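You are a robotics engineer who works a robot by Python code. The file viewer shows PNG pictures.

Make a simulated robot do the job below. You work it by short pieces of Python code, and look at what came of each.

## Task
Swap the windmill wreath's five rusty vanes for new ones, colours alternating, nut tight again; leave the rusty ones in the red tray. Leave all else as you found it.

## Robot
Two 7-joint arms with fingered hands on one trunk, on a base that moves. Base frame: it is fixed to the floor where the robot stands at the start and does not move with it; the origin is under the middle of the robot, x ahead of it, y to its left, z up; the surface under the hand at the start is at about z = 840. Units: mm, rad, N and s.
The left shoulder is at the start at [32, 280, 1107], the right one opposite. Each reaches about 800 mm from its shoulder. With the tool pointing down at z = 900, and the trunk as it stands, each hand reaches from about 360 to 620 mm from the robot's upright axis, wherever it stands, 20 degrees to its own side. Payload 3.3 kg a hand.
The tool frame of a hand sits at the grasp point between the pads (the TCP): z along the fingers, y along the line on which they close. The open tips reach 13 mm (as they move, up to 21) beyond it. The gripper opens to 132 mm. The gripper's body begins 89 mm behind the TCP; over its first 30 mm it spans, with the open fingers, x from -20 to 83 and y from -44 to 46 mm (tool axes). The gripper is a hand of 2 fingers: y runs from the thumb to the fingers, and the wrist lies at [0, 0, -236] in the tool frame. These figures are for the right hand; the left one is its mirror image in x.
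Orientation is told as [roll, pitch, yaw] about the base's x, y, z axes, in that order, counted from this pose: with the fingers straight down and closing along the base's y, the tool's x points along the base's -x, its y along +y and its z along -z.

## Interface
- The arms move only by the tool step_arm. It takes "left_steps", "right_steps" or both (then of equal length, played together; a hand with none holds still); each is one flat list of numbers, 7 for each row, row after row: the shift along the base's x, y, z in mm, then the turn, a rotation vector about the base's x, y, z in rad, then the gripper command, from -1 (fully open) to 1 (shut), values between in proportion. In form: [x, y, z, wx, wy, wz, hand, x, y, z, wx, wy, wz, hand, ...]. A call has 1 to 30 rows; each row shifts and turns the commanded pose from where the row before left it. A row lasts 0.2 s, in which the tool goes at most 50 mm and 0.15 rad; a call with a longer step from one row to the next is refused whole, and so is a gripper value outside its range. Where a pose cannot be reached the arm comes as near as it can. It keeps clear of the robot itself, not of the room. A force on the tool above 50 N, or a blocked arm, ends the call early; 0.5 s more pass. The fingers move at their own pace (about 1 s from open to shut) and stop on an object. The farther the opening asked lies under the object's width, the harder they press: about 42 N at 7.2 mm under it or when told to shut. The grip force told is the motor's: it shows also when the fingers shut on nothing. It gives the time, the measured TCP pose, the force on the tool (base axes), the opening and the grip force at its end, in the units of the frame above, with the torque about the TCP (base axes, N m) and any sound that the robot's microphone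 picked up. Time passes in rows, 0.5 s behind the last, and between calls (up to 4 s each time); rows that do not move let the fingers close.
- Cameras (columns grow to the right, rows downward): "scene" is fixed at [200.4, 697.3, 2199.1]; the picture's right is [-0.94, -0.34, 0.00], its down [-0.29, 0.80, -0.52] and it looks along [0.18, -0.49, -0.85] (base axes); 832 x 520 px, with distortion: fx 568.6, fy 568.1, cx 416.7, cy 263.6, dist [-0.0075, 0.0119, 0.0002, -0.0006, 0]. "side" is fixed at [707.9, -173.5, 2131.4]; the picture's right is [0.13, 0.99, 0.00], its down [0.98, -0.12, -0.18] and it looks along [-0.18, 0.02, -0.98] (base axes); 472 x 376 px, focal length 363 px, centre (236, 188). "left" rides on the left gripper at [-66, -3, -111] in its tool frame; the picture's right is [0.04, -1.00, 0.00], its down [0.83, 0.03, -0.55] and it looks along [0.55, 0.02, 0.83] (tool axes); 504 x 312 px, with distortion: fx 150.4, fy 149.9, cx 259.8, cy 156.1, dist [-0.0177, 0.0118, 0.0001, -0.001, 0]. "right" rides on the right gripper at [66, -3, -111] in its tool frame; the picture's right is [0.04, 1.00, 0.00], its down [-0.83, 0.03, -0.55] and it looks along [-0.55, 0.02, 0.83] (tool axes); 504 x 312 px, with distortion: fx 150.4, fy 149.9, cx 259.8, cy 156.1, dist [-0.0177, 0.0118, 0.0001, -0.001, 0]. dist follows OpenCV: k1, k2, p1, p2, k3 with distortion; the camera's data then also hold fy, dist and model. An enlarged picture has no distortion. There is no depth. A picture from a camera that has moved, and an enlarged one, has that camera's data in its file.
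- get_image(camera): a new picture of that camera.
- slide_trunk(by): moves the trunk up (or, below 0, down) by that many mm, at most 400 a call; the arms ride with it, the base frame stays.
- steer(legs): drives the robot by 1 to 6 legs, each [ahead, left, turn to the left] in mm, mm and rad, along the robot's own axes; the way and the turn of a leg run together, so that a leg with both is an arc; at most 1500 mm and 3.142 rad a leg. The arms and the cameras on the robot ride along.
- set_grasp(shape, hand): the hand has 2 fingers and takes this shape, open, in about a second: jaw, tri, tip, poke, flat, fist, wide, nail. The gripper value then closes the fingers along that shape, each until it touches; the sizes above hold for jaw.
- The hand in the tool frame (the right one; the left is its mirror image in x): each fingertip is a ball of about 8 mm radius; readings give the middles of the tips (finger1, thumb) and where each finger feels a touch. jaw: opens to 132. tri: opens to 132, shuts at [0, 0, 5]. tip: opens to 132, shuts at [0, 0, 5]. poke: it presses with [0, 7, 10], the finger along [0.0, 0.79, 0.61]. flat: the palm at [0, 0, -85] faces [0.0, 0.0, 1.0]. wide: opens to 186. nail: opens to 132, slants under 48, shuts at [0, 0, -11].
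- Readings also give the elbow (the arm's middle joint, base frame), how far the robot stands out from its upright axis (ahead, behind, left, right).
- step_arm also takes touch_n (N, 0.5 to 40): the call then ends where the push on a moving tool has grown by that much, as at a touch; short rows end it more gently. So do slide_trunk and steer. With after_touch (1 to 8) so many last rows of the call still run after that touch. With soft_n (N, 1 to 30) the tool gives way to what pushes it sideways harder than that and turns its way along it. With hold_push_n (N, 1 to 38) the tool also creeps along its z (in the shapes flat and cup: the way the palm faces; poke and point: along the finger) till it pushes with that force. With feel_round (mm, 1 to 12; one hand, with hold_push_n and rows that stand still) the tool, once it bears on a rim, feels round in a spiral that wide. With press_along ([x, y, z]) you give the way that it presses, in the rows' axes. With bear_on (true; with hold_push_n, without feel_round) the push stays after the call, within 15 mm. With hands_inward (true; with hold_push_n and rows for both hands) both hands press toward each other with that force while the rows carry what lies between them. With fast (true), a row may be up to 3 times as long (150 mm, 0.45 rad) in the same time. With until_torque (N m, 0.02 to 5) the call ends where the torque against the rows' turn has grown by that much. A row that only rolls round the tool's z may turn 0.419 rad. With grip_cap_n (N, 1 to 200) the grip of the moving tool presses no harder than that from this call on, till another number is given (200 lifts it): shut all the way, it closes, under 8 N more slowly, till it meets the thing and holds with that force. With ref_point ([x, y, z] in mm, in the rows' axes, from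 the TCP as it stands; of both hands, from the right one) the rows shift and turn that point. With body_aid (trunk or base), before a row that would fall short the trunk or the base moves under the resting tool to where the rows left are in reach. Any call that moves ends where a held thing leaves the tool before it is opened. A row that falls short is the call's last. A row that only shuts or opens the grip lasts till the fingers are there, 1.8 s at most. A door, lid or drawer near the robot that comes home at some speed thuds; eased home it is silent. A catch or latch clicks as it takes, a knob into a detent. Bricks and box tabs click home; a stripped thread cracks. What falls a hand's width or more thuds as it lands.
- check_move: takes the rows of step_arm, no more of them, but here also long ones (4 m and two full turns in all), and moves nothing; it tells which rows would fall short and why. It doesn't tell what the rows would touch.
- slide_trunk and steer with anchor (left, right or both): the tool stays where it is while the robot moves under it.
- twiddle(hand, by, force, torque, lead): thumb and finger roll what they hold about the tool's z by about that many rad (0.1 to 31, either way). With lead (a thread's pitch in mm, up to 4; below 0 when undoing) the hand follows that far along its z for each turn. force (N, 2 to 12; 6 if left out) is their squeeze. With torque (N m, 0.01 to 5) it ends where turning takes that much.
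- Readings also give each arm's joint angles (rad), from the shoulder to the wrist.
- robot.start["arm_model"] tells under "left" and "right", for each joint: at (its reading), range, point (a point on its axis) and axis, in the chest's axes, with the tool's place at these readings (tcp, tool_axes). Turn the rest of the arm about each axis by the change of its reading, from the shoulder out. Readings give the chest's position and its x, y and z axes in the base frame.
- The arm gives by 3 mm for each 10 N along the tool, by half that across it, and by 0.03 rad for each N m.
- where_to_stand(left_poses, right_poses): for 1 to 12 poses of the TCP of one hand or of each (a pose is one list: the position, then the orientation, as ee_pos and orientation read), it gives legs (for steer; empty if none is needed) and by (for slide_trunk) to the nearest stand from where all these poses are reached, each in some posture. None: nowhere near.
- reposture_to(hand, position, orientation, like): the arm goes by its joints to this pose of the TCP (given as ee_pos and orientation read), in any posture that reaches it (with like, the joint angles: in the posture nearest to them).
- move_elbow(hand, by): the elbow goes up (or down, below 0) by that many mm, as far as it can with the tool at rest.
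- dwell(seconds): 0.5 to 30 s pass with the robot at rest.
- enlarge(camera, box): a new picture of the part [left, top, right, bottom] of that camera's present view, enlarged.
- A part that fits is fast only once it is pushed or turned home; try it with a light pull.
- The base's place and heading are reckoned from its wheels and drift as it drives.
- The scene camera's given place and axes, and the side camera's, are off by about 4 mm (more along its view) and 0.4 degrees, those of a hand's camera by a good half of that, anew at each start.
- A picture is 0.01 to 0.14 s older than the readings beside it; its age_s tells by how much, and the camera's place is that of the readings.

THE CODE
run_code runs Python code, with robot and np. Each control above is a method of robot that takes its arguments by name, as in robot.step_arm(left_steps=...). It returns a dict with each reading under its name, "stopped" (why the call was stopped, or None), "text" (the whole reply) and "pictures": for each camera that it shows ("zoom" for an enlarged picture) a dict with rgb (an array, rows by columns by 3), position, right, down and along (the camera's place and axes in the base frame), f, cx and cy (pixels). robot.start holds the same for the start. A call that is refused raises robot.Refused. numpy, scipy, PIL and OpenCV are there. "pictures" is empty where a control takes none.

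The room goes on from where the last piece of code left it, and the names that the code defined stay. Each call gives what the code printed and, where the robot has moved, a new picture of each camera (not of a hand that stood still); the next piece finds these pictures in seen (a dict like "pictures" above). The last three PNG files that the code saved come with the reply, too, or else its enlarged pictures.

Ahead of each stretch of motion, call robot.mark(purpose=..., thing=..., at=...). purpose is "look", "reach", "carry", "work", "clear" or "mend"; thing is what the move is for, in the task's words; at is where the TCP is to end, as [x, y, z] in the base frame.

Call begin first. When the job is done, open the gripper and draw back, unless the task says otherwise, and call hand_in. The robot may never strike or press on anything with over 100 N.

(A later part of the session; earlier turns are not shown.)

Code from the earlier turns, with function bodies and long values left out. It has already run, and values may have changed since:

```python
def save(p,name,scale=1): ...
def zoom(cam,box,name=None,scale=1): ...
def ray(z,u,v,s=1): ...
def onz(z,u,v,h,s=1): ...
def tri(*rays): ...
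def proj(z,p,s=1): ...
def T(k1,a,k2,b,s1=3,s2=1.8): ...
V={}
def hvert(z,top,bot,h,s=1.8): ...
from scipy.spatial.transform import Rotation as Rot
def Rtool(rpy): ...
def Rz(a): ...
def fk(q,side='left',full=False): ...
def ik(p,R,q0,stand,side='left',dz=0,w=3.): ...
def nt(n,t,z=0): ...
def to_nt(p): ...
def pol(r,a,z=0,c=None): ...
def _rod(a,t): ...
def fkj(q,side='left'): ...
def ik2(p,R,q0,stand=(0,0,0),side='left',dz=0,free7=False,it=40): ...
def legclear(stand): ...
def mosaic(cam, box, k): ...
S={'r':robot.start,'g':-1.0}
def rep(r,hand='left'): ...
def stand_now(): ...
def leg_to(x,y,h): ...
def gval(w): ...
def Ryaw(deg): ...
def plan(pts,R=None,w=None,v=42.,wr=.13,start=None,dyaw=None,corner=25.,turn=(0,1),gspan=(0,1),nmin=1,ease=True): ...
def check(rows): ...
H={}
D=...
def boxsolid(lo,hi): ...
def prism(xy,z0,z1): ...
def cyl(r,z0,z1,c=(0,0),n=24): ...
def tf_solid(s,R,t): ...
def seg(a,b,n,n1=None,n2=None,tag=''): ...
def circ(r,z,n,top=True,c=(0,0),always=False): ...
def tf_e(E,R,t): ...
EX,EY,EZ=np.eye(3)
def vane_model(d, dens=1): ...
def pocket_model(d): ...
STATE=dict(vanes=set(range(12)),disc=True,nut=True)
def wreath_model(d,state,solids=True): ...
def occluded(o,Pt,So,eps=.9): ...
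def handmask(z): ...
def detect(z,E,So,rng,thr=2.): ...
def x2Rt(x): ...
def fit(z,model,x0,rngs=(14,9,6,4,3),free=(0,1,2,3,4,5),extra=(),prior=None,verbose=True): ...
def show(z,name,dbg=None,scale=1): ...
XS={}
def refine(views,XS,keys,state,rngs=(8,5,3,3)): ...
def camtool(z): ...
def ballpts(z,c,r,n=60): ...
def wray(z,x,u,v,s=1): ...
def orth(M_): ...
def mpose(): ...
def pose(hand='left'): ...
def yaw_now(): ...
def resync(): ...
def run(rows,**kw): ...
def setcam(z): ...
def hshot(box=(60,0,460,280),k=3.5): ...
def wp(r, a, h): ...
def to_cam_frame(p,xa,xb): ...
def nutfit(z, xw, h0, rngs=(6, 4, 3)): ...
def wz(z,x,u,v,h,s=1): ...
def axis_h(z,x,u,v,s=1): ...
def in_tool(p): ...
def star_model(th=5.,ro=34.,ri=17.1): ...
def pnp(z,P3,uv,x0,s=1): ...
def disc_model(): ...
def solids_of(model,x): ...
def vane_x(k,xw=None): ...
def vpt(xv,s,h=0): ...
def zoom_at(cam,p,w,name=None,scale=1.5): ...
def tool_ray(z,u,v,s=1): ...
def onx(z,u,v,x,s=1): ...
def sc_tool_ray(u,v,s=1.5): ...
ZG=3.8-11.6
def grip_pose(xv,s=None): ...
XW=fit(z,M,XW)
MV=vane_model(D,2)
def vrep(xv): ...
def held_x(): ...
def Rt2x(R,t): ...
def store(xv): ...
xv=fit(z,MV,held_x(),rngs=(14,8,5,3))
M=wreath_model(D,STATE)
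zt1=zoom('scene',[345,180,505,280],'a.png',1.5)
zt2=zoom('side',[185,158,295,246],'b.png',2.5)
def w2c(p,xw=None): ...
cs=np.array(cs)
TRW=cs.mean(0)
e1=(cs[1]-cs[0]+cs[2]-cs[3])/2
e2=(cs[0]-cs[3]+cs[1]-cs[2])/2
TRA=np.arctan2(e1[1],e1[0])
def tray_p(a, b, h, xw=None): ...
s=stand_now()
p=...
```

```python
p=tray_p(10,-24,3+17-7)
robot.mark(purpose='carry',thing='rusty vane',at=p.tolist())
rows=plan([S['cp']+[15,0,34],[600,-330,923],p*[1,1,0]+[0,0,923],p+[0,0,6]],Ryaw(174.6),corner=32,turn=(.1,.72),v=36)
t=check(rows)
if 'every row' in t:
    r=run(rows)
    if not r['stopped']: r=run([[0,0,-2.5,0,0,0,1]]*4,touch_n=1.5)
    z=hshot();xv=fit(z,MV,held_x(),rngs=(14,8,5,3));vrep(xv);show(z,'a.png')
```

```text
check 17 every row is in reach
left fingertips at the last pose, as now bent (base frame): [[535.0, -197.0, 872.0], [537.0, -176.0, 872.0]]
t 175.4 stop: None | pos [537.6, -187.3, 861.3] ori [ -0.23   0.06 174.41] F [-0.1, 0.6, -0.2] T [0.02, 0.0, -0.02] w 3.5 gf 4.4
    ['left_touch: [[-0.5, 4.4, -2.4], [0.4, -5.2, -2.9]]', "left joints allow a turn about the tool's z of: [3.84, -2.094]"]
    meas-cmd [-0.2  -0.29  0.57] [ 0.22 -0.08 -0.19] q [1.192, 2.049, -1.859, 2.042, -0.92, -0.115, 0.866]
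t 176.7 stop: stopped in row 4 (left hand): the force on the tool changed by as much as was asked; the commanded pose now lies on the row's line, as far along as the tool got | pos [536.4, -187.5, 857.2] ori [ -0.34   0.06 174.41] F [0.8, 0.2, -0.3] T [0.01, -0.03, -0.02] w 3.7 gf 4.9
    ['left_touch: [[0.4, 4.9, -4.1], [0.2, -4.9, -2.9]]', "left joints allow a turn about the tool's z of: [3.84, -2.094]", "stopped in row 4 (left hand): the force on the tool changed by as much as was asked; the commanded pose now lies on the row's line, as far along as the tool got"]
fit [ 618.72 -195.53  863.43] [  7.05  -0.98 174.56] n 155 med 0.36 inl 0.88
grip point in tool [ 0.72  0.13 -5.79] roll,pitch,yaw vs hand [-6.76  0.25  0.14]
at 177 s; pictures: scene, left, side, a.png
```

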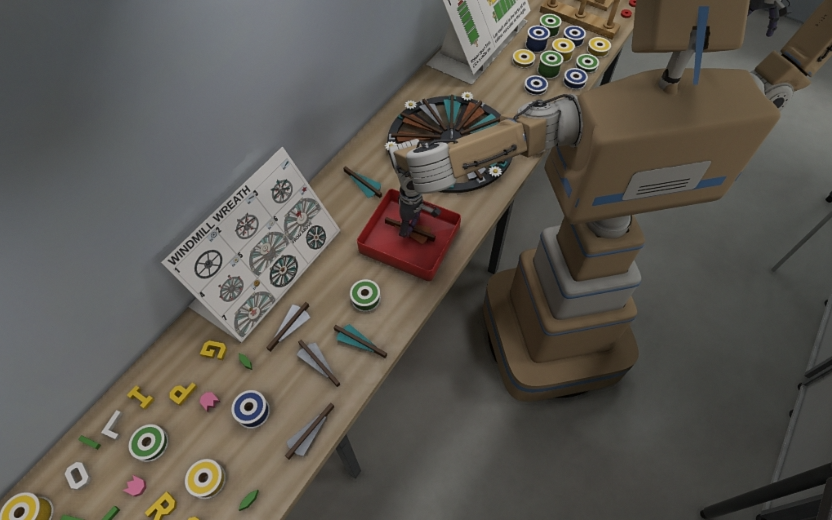

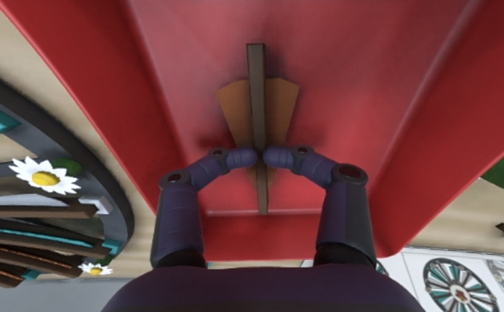

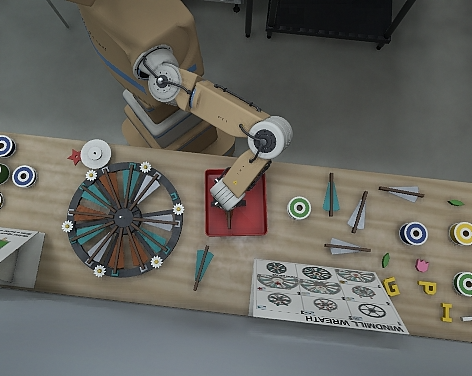

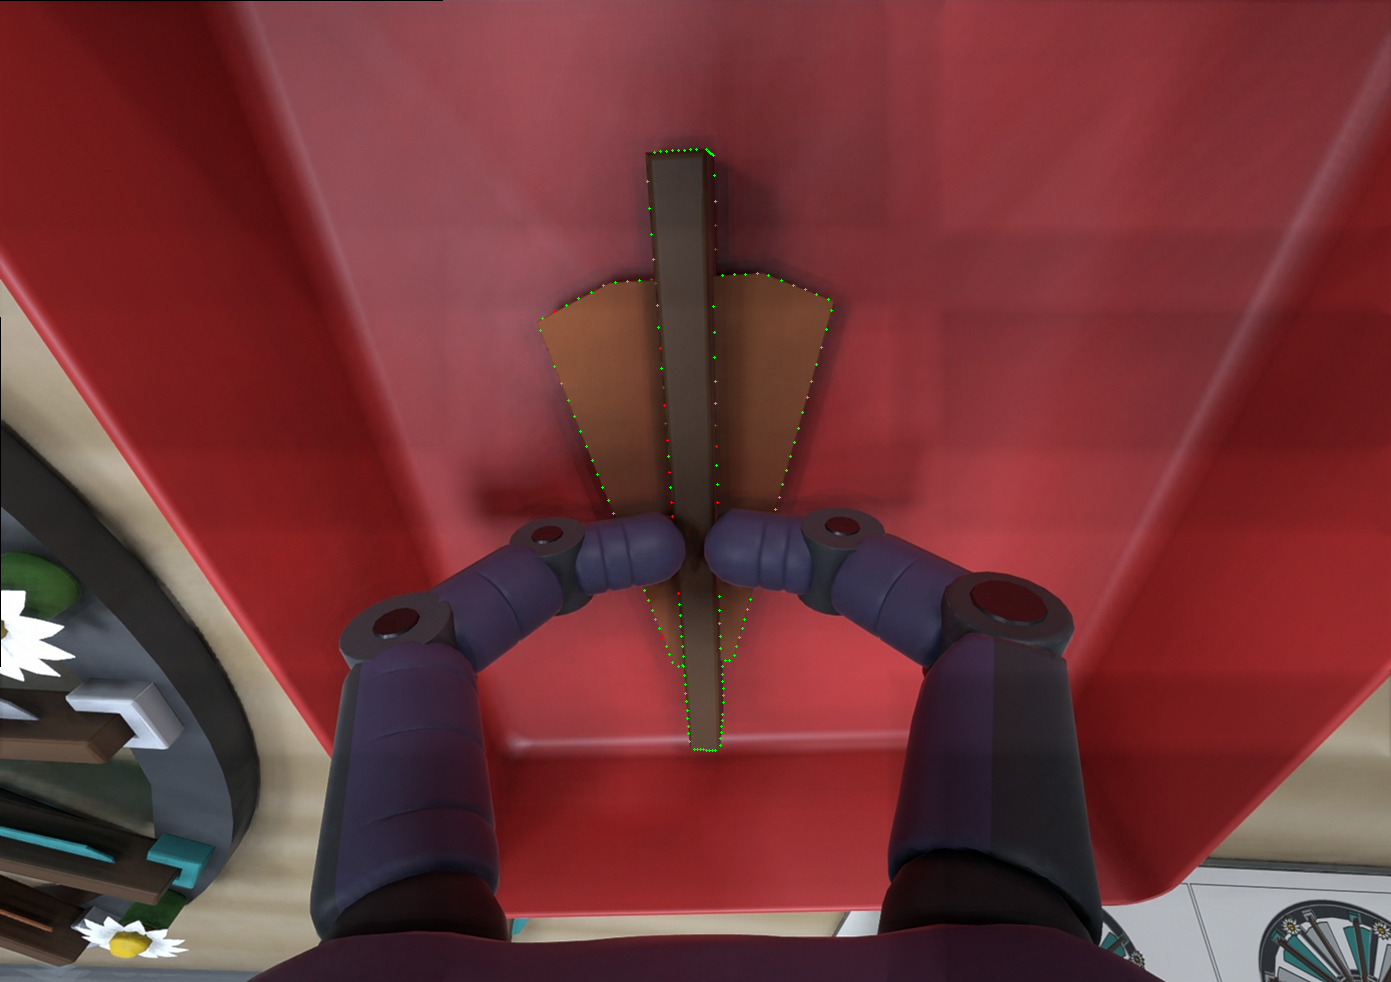

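```python
OFF=np.array([534.2-532.0,-554.0+545.4,0])
def loose_x(name,off=None):
    a,b=V[name][0][0],V[name][1][0];d=b-a;o=OFF if off is None else off
    return np.r_[(a+o)[:2],858.,0,0,np.arctan2(d[1],d[0])]
SG=81.
robot.mark(purpose='clear',thing='rusty vane',at=(S['cp']+[0,0,60]).tolist())
run([[0,0,0,0,0,0,gval(17)]])
xv=loose_x('TA');tgt=vpt(xv,SG)+[0,0,ZG]
robot.mark(purpose='reach',thing='new teal vane',at=tgt.tolist())
rows=plan([S['cp']*[1,1,0]+[0,0,925],tgt*[1,1,0]+[0,0,922],tgt+[0,0,16]],Ryaw(np.degrees(xv[5])),corner=28,turn=(.2,.85))
t=check(rows)
if 'every row' in t:
    r=run(rows)
    z=hshot();xv=fit(z,MV,xv,rngs=(30,20,14,8,5,3));vrep(xv);show(z,'a.png')
```

```text
t 177.7 stop: None | pos [536.0, -188.0, 856.3] ori [ -0.34   0.06 174.41] F [0.4, 0.2, -0.2] T [-0.01, 0.04, -0.01] w 15.2 gf 0.1
    ['left_mean force: [-0.34, 0.24, 0.32]', "left joints allow a turn about the tool's z of: [3.84, -2.094]"]
    meas-cmd [-0.4 -0.5 -0.9] [0. 0. 0.] q [1.19, 2.04, -1.878, 2.04, -0.901, -0.124, 0.866]
check 10 every row is in reach
left fingertips at the last pose, as now bent (base frame): [[729.0, -321.0, 876.0], [742.0, -290.0, 877.0]]
t 180.7 stop: None | pos [735.2, -306.2, 864.6] ori [  0.11  -0.17 157.11] F [-0.6, 0.3, 0.1] T [0.01, 0.0, 0.0] w 15.3 gf 0.2
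    ["left joints allow a turn about the tool's z of: [3.491, -3.142]"]
    meas-cmd [-0.44 -0.58 -1.6 ] [-0.04  0.2  -0.06] q [1.351, 1.288, -1.705, 0.806, -1.265, 0.199, 0.187]
numpy/_core/fromnumeric.py:3860: RuntimeWarning: Mean of empty slice.
  return _methods._mean(a, axis=axis, dtype=dtype,
numpy/_core/_methods.py:144: RuntimeWarning: invalid value encountered in scalar divide
  ret = ret.dtype.type(ret / rcount)
fit [ 693.9  -282.81  970.  ] [  3.05  40.51 173.02] n 0 med nan inl nan
grip point in tool [-106.75   11.11 -156.48] roll,pitch,yaw vs hand [  2.29 -40.57  15.01]
at 181 s; pictures: scene, left, side, a.png
```

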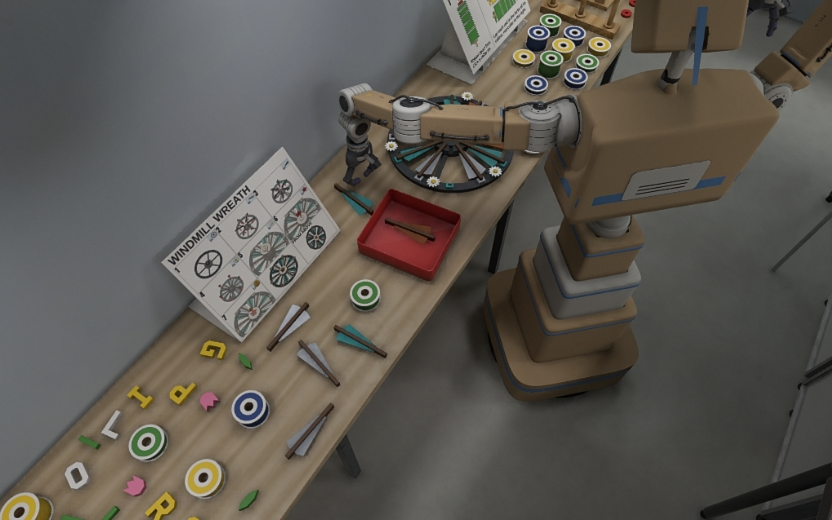

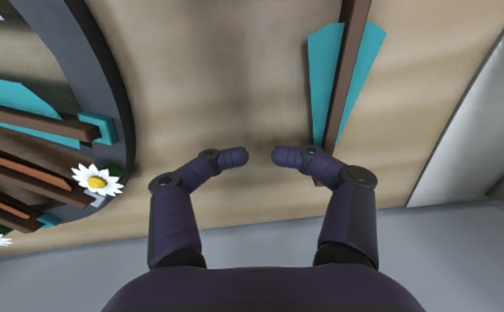

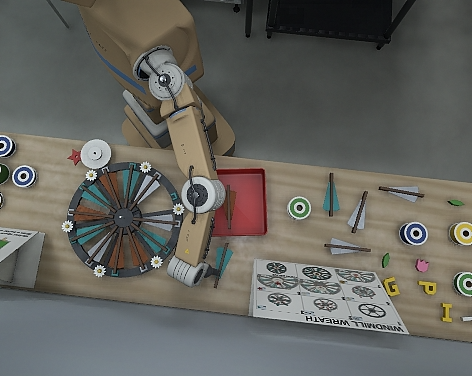

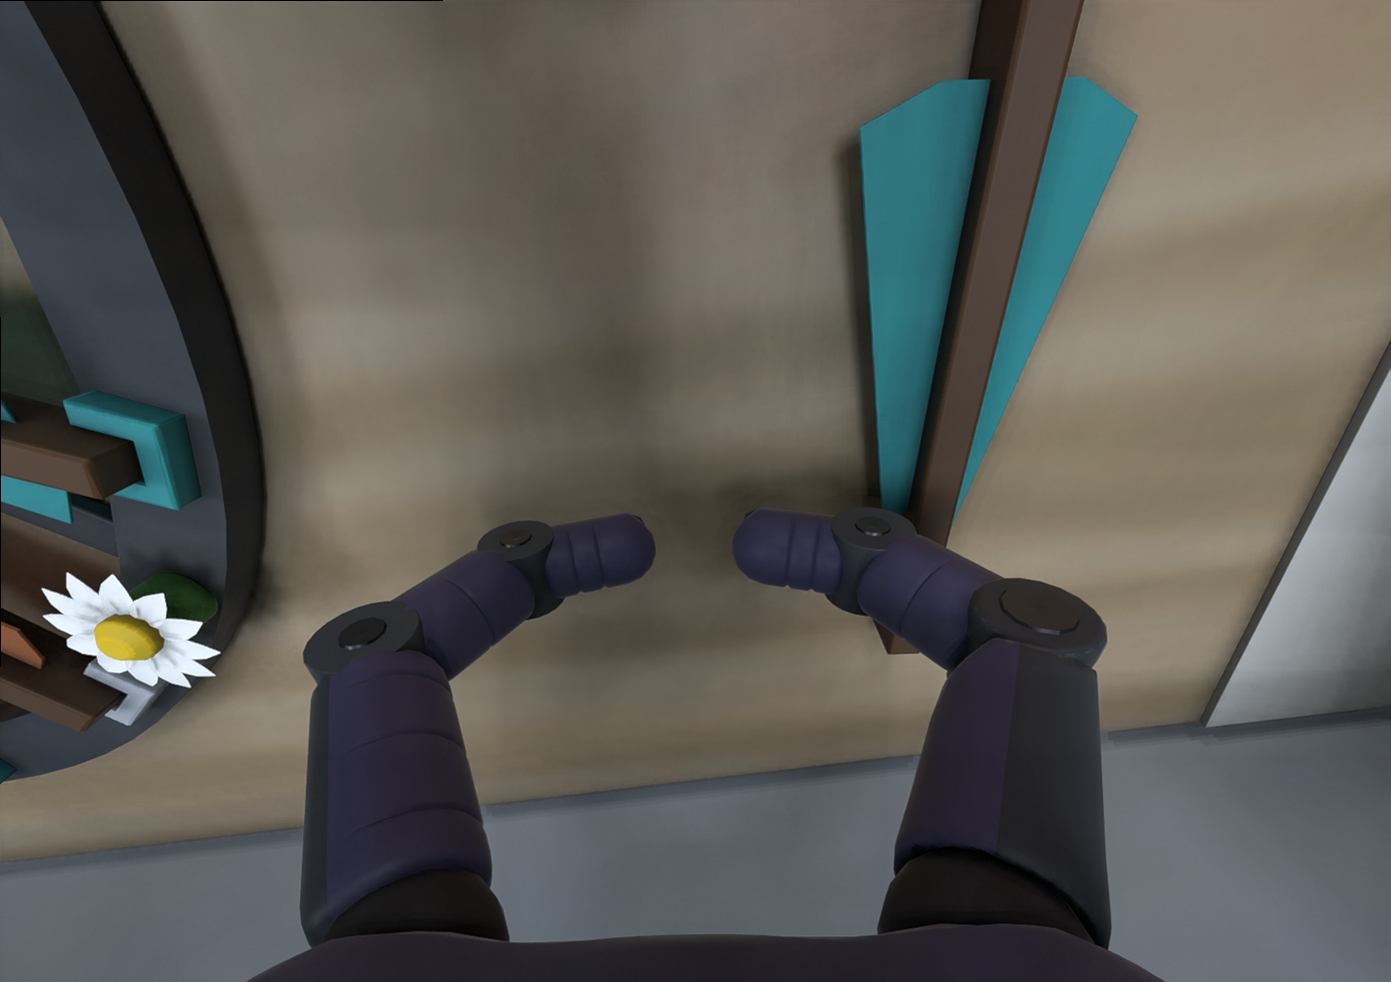

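```python
def blade_pts():
    c,s=np.cos(D['pitch']),np.sin(D['pitch']);B=lambda x,y:(x,y*c,D['zb']+y*s);return B
B=blade_pts()
x0=pnp(z,[B(D['s1'],D['w1']),B(D['s1'],-D['w1']),B(D['s2'],D['w2']),B(D['s2'],-D['w2']),(0,4.9,0)],[(861,128),(1137,116),(940,81),(1085,77),(892,654)],loose_x('TA')+[0,70,0,0,0,0])
print(x0)
xv=fit(z,MV,np.r_[x0[:2],858,0,0,x0[5]],rngs=(25,14,8,5,3),free=(0,1,2,5));xv=fit(z,MV,xv,rngs=(5,3));vrep(xv);print(vpt(xv,SG),vpt(xv,156),'was',vpt(loose_x('TA'),SG));show(z,'a.png')
zoom('scene',[310,165,410,228],'b.png',1.5);zoom('side',[0,120,472,376],'c.png',3);
```

```text
pnp 1.6
[ 810.43 -267.16  860.06    0.     -0.02    2.76]
fit [ 810.33 -268.22  859.39] [  0.     0.   158.05] n 123 med 0.24 inl 0.94
fit [ 810.16 -268.32  859.87] [  0.    -0.41 157.93] n 124 med 0.18 inl 0.99
grip point in tool [-26.79 -62.22   6.87] roll,pitch,yaw vs hand [-0.16  0.38  0.76]
[ 735.1  -237.89  859.33] [ 665.6  -209.7   858.83] was [ 735.64 -305.62  858.  ]
at 181 s; pictures: a.png, b.png, c.png
```

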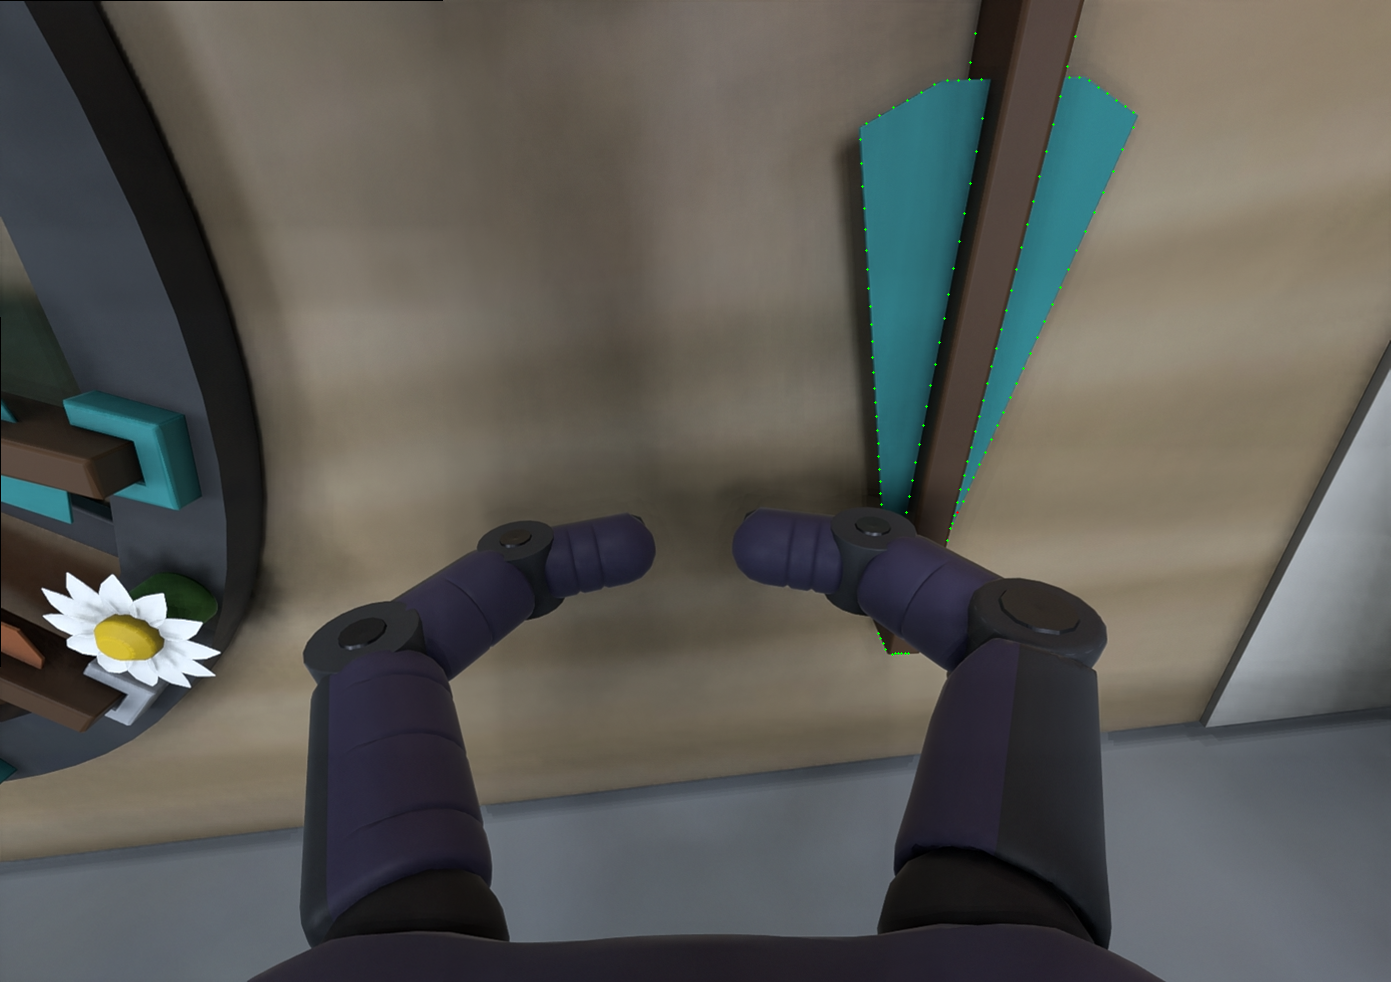

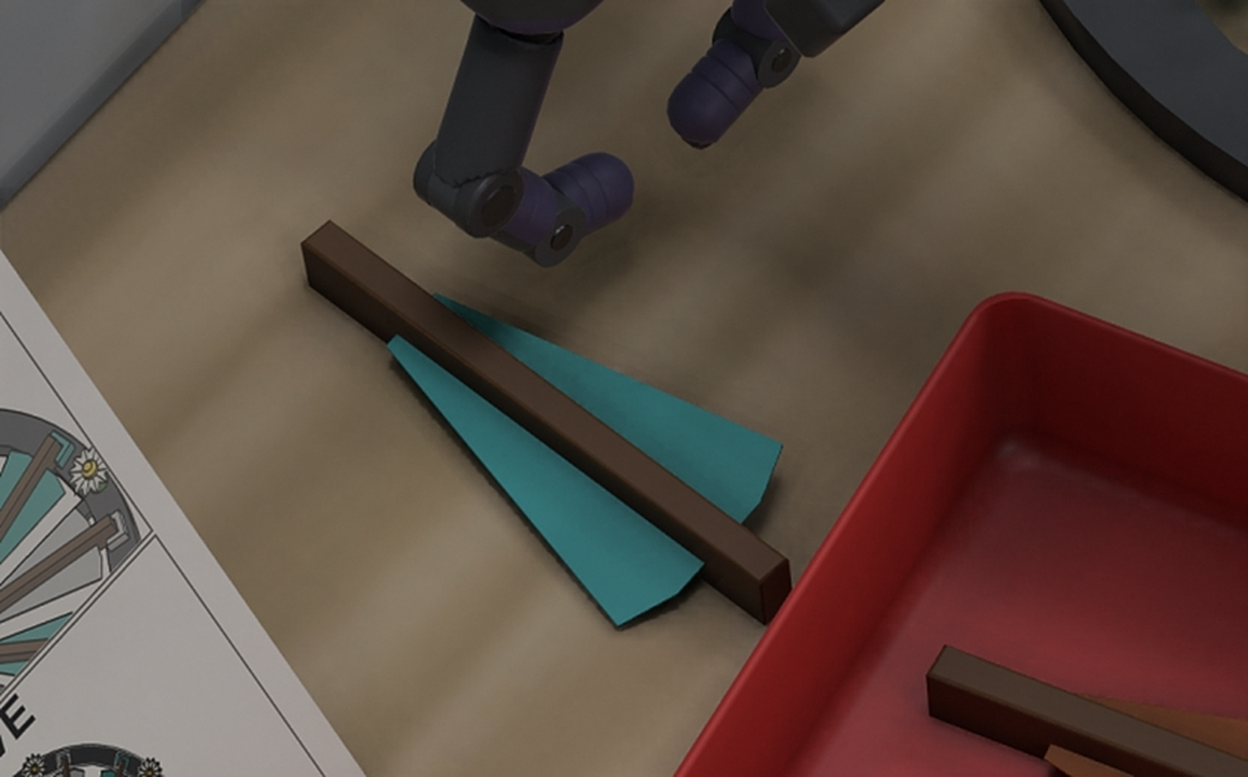

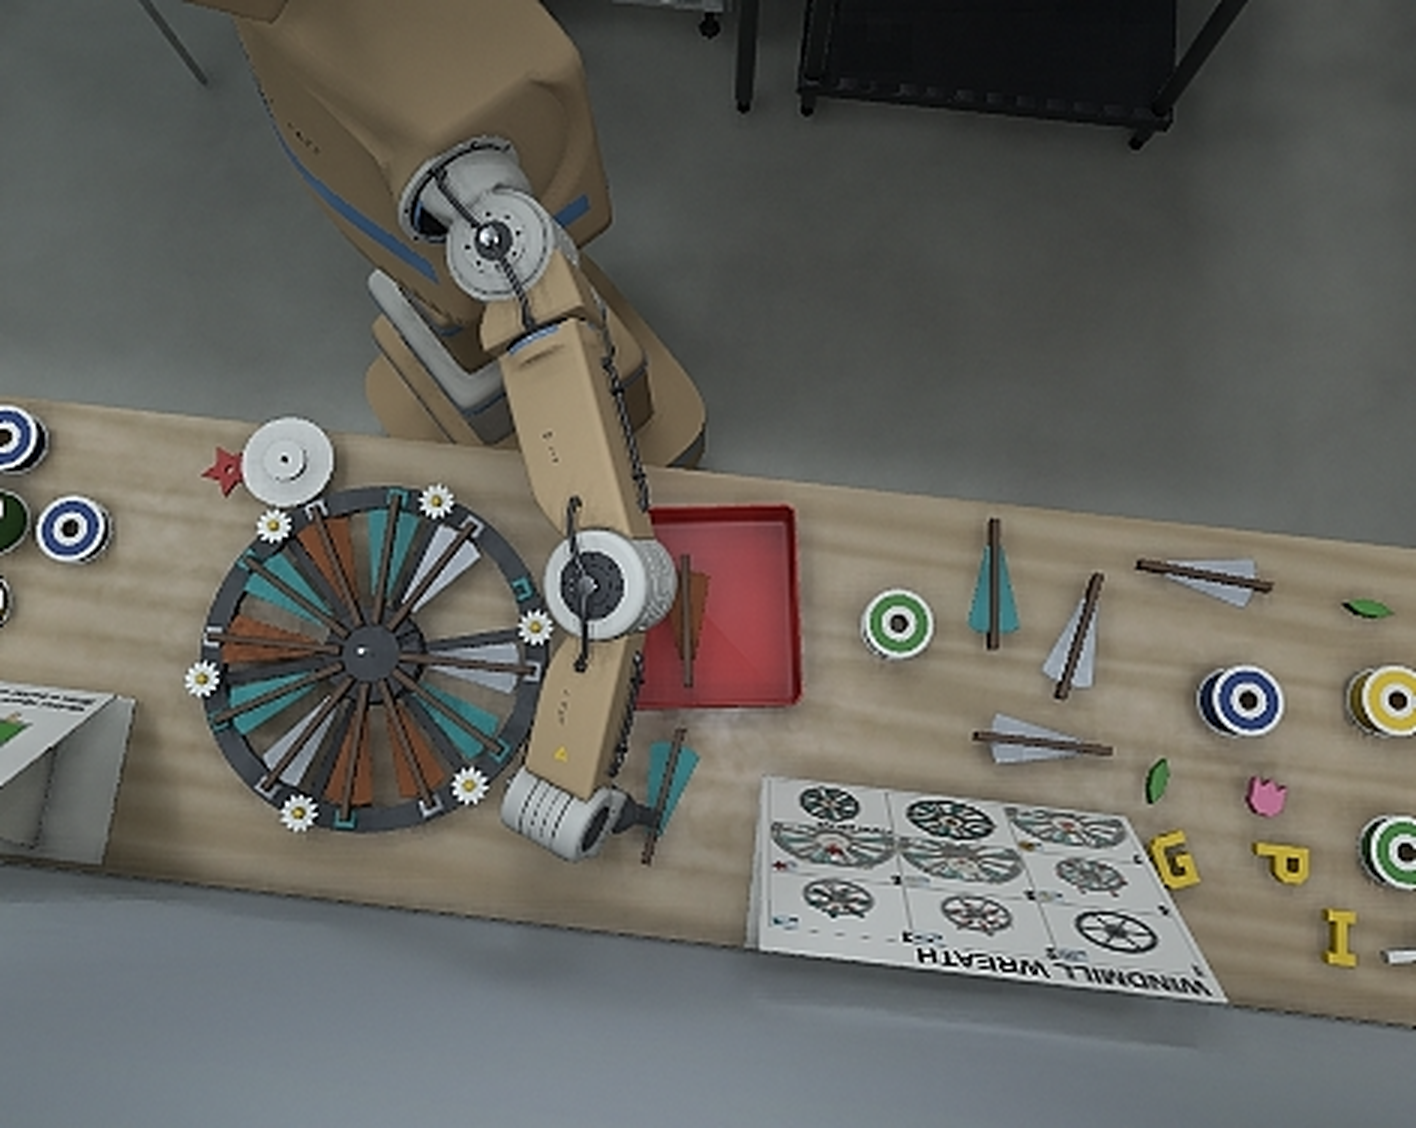

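```python
ZG=-7.3;YG=-.6
def grip_target(xv):
    return vpt(xv,SG)+[0,0,ZG]-S['cR']@np.array([0,YG,0])
def nearest_yaw(deg,ref=None):
    ref=yaw_now() if ref is None else ref
    return deg+180*np.round((ref-deg)/180)
def look_vane(x0,rngs=(14,8,5,3),name='a.png',flat=True):
    z=hshot();x=fit(z,MV,x0,rngs=rngs,free=(0,1,2,5),verbose=False) if flat else x0
    x=fit(z,MV,x,rngs=(5,3) if flat else rngs);vrep(x)
    if name: show(z,name)
    S['z']=z;return x
tgt=grip_target(xv)
robot.mark(purpose='reach',thing='new teal vane',at=tgt.tolist())
rows=plan([tgt+[0,0,16],tgt+[0,0,2.2]],Ryaw(nearest_yaw(np.degrees(xv[5]))),corner=7,v=22)
t=check(rows)
if 'every row' in t:
    r=run(rows);xv=look_vane(np.r_[xv[:3],0,0,xv[5]])
```

```text
check 5 every row is in reach
left fingertips at the last pose, as now bent (base frame): [[729.0, -254.0, 864.0], [741.0, -222.0, 865.0]]
t 182.1 stop: None | pos [735.1, -236.9, 852.3] ori [  0.23  -0.34 157.96] F [0.0, 0.0, 0.2] T [-0.02, 0.0, -0.02] w 15.3 gf 0.1
    ["left joints allow a turn about the tool's z of: [3.316, -3.142]"]
    meas-cmd [ 0.23  1.54 -1.93] [-0.08  0.4   0.04] q [1.241, 1.384, -1.721, 0.768, -1.176, 0.3, 0.099]
fit [ 809.22 -265.38  860.75] [  0.35  -0.81 157.92] n 161 med 0.26 inl 0.99
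grip point in tool [-1.97 -2.98 -5.64] roll,pitch,yaw vs hand [-0.63  0.62 -0.01]
at 182 s; pictures: scene, left, side, a.png
```

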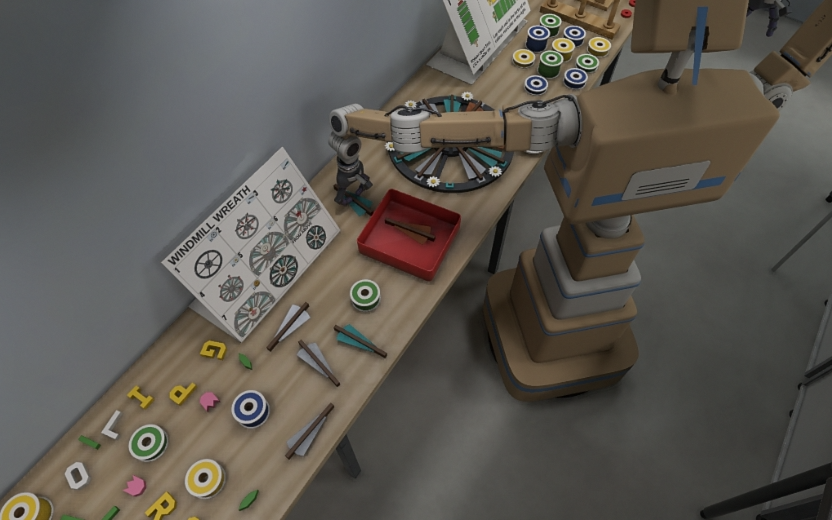

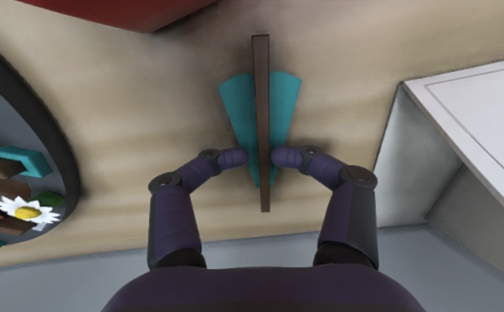

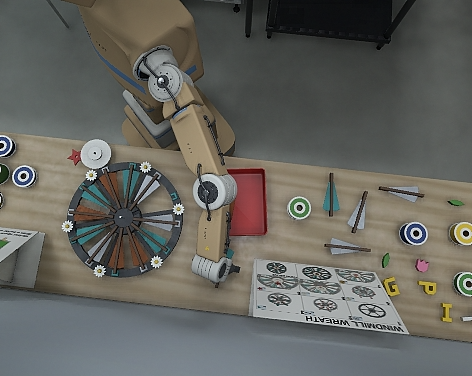

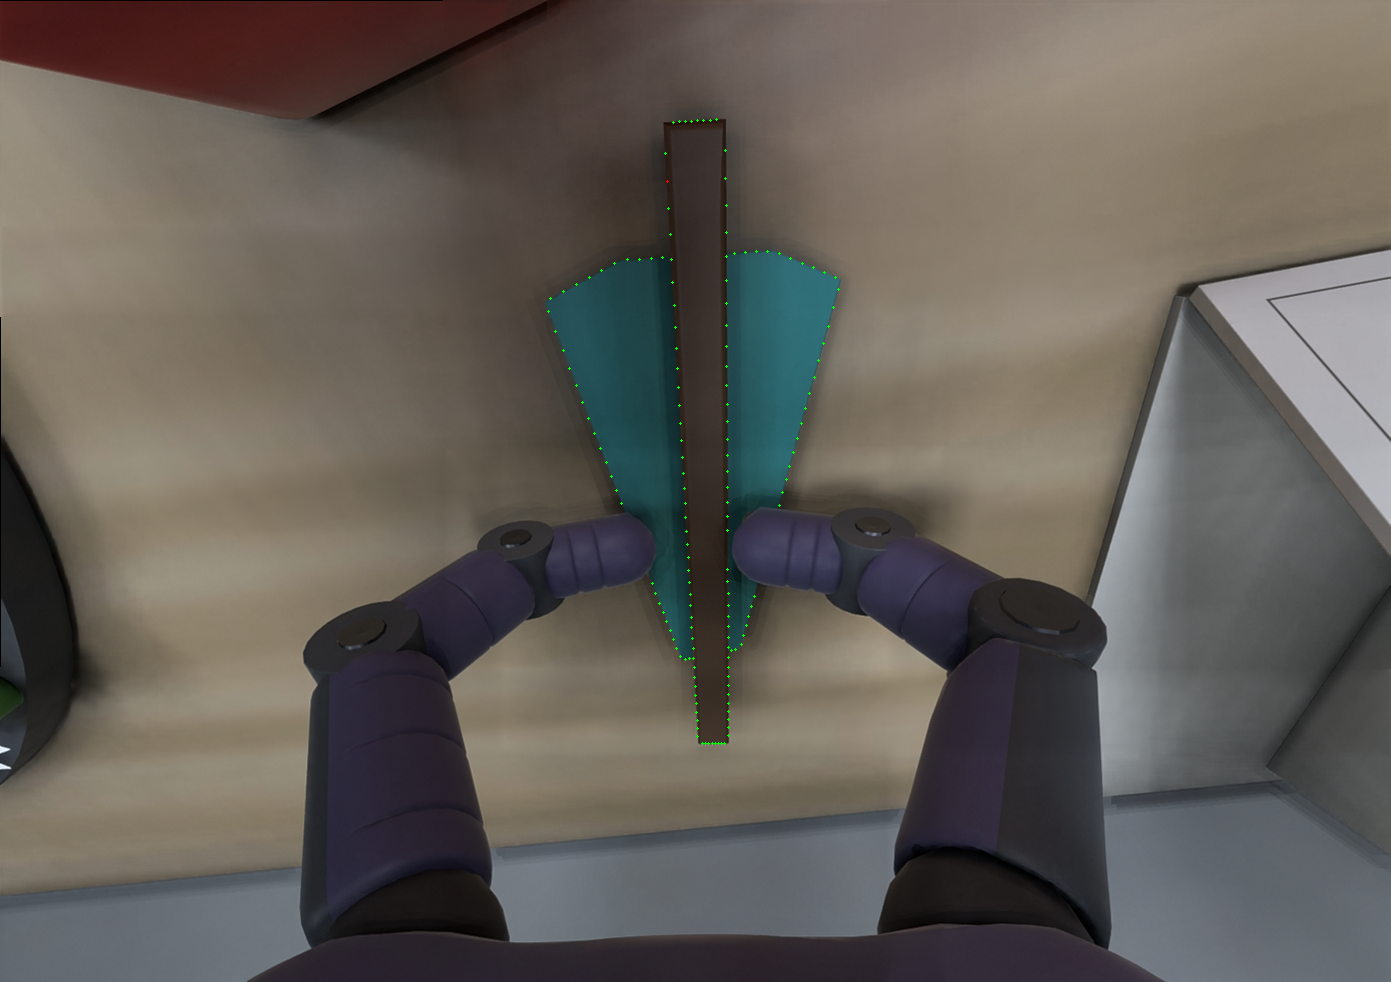

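```python
def close_on(xv,cap=5,kx=.7):
    e=in_tool(vpt(xv,SG))-[0,YG,ZG];e[0]*=kx;d=S['cR']@e
    r=run([list(d)+[0,0,0,S['g']],[0,0,0,0,0,0,1]],grip_cap_n=cap)
    return r
r=close_on(xv)
xv=look_vane(np.r_[vpt(xv,0),xv[3:]],rngs=(14,8,5,3),flat=False);store(xv);print(r['left_fingertips'])
e=in_tool(vpt(xv,SG))
if e[2]<-5.8 and r['left_width']>2.5:
    robot.mark(purpose='carry',thing='new teal vane',at=(vpt(vane_x(4),SG)+[0,0,ZG]).tolist())
    r=run([[0,0,4,0,0,0,1],[0,0,8,0,0,0,1],[0,0,8,0,0,0,1]])
    xv=look_vane(held_x(),flat=False);store(xv)
```

```text
t 183.4 stop: None | pos [735.1, -234.0, 851.0] ori [  0.23  -0.34 157.96] F [-0.6, -0.6, 1.1] T [-0.01, 0.02, 0.02] w 4.7 gf 5.3
    ['left_touch: [[-0.1, 3.1, -4.5], [-0.4, -5.6, -5.1]]', "left joints allow a turn about the tool's z of: [3.316, -3.142]"]
    meas-cmd [ 0.62  1.72 -1.58] [-0.08  0.4   0.04] q [1.234, 1.382, -1.724, 0.757, -1.171, 0.311, 0.094]
fit [ 808.56 -264.27  860.34] [ -0.01  -0.61 157.92] n 150 med 0.23 inl 0.98
grip point in tool [-1.61 -1.38 -6.96] roll,pitch,yaw vs hand [-0.22  0.57 -0.01]
[[0.0, 8.7, -11.1], [0.5, -11.8, -11.8]]
t 184.5 stop: None | pos [735.0, -234.6, 871.7] ori [  0.23  -0.34 157.96] F [0.6, 0.2, 0.4] T [-0.01, 0.01, 0.0] w 3.2 gf 4.8
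    ['left_touch: [[0.5, 3.8, -3.9], [0.0, -6.1, -3.6]]', "left joints allow a turn about the tool's z of: [3.142, -3.142]"]
    meas-cmd [ 0.52  1.12 -0.88] [-0.08  0.4   0.04] q [1.312, 1.415, -1.7, 0.784, -1.257, 0.25, 0.061]
fit [ 808.26 -264.96  879.72] [  3.28  -2.07 157.92] n 152 med 0.19 inl 1.0
grip point in tool [-1.63 -0.66 -6.18] roll,pitch,yaw vs hand [-3.81  0.69 -0.03]
at 184 s; pictures: scene, left, side, a.png
```

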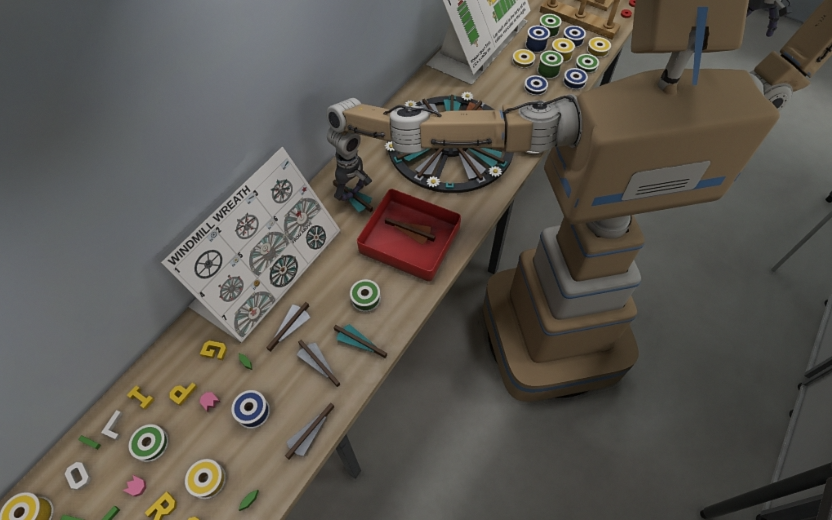

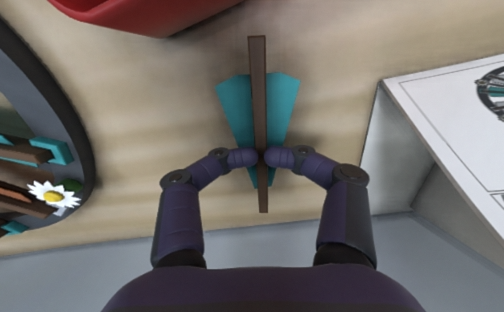

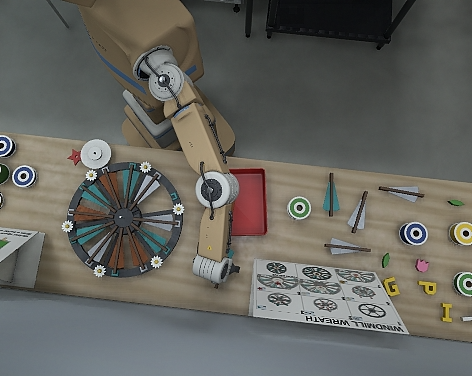

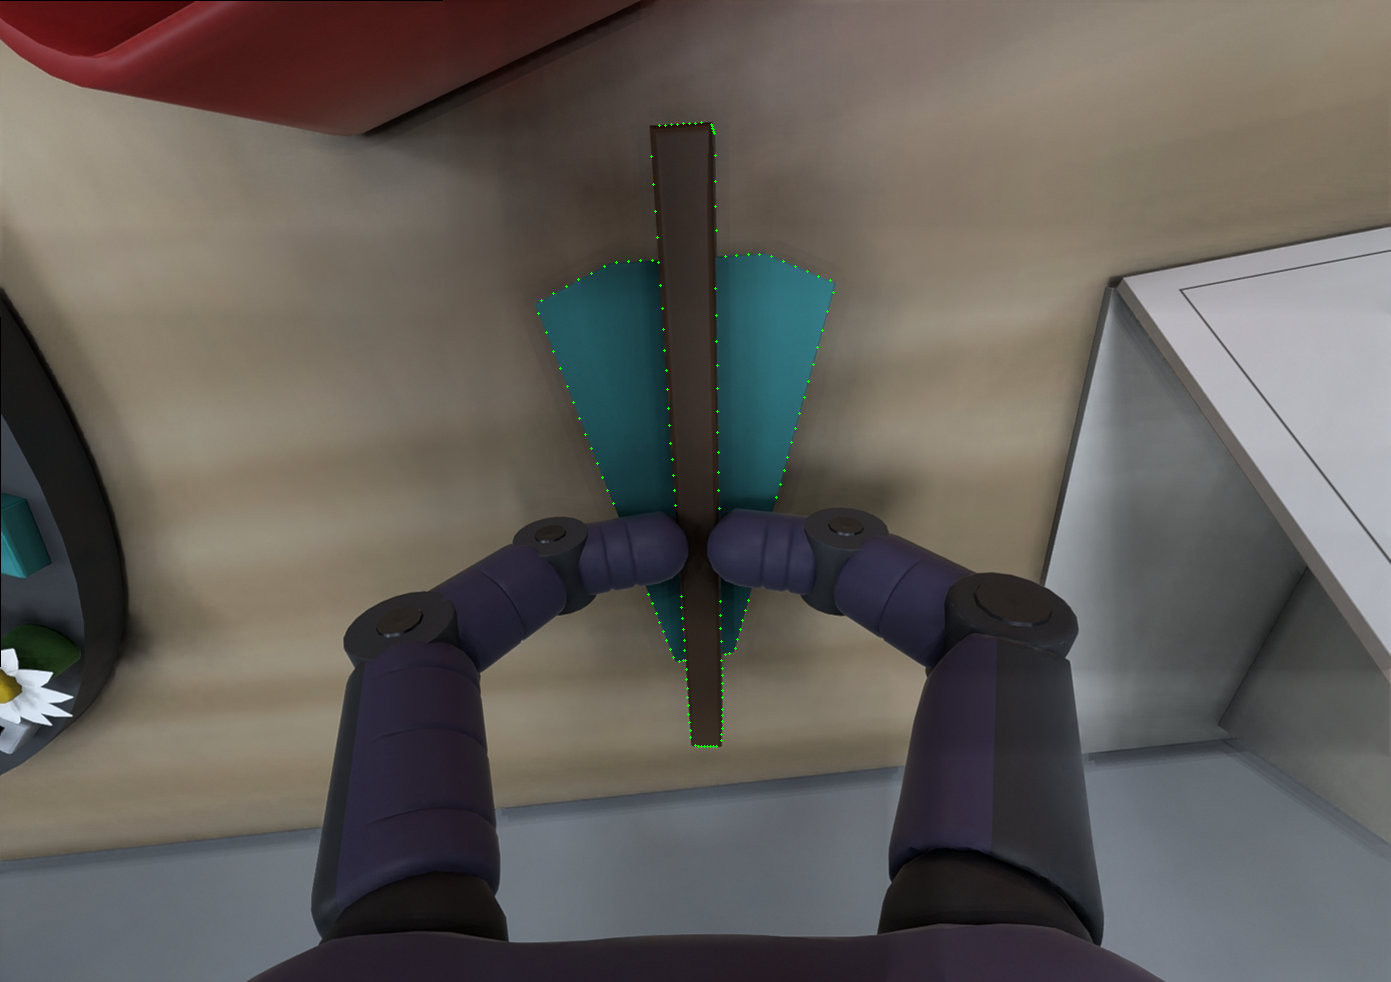

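```python
def tool_for(xt,h=0,roll_guess=0):
    Rt,tt=x2Rt(xt);vR=S['vR']@_rod(EX,np.radians(roll_guess));R=Rt@vR.T
    return tt+Rt[:,2]*h-R@S['vt'],R
def measure(k,name='a.png',wr=(14,9,6,4,3)):
    global XW
    z=hshot();S['z']=z;xv=fit(z,MV,held_x(),rngs=(12,8,5,3),verbose=False);d1=z['dbg'];store(xv)
    XW=fit(z,M,XW,rngs=wr,extra=solids_of(MV,xv));show(z,name,[d1,z['dbg']]);vrep(xv)
    Rk,tk=x2Rt(vane_x(k));R,t=x2Rt(xv)
    a=Rk.T@(R@[0,0,-D['hs']]+t-tk);b=Rk.T@(R@[D['L'],0,-D['hs']]+t-tk)-[D['L'],0,0]
    print('foot off slot: inner',a[:2],'outer',b[:2],'| over the seat',round(a[2]+D['hs'],1),round(b[2]+D['hs'],1),'| rpy',Rot.from_matrix(Rk.T@R).as_euler('xyz',degrees=True),'vane med',np.median(np.abs(d1[1])).round(2))
    return xv
XW=np.array([534.3,-554.1,873.8,0,0,np.radians(-13.22)])
p,R=tool_for(vane_x(4),14,-2)
rows=plan([S['cp']*[1,1,0]+[0,0,921],[625,-365,921],p*[1,1,0]+[0,0,915],p],R,corner=25,v=34,turn=(.15,.85))
t=check(rows)
if 'every row' in t:
    r=run(rows);xv=measure(4)
    zoom_at('scene',S['cp']-[0,0,10],100,'b.png')
```

```text
check 13 every row is in reach
left fingertips at the last pose, as now bent (base frame): [[493.0, -448.0, 892.0], [513.0, -442.0, 891.0]]
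t 187.5 stop: None | pos [499.7, -445.8, 881.3] ori [  6.02  -0.92 106.74] F [-0.5, 0.2, 0.1] T [0.02, 0.04, 0.0] w 3.1 gf 4.8
    ['left_touch: [[0.0, 4.4, -3.8], [0.0, -6.5, -3.6]]', "left joints allow a turn about the tool's z of: [3.491, -2.443]"]
    meas-cmd [-0.47 -0.42 -0.4 ] [0.16 0.26 0.01] q [1.492, 1.279, -1.777, 2.021, -1.281, -0.051, 0.482]
fit [ 534.49 -554.45  874.48] [ -0.19  -0.32 -13.63] n 705 med 0.33 inl 0.88
grip point in tool [-1.4  -0.64 -5.84] roll,pitch,yaw vs hand [-3.14  1.59 -0.06]
foot off slot: inner [-0.09  1.11] outer [-0.1   2.41] | over the seat 14.4 12.7 | rpy [2.94 0.63 0.48] vane med 0.2
at 187 s; pictures: scene, left, side, a.png, b.png
```

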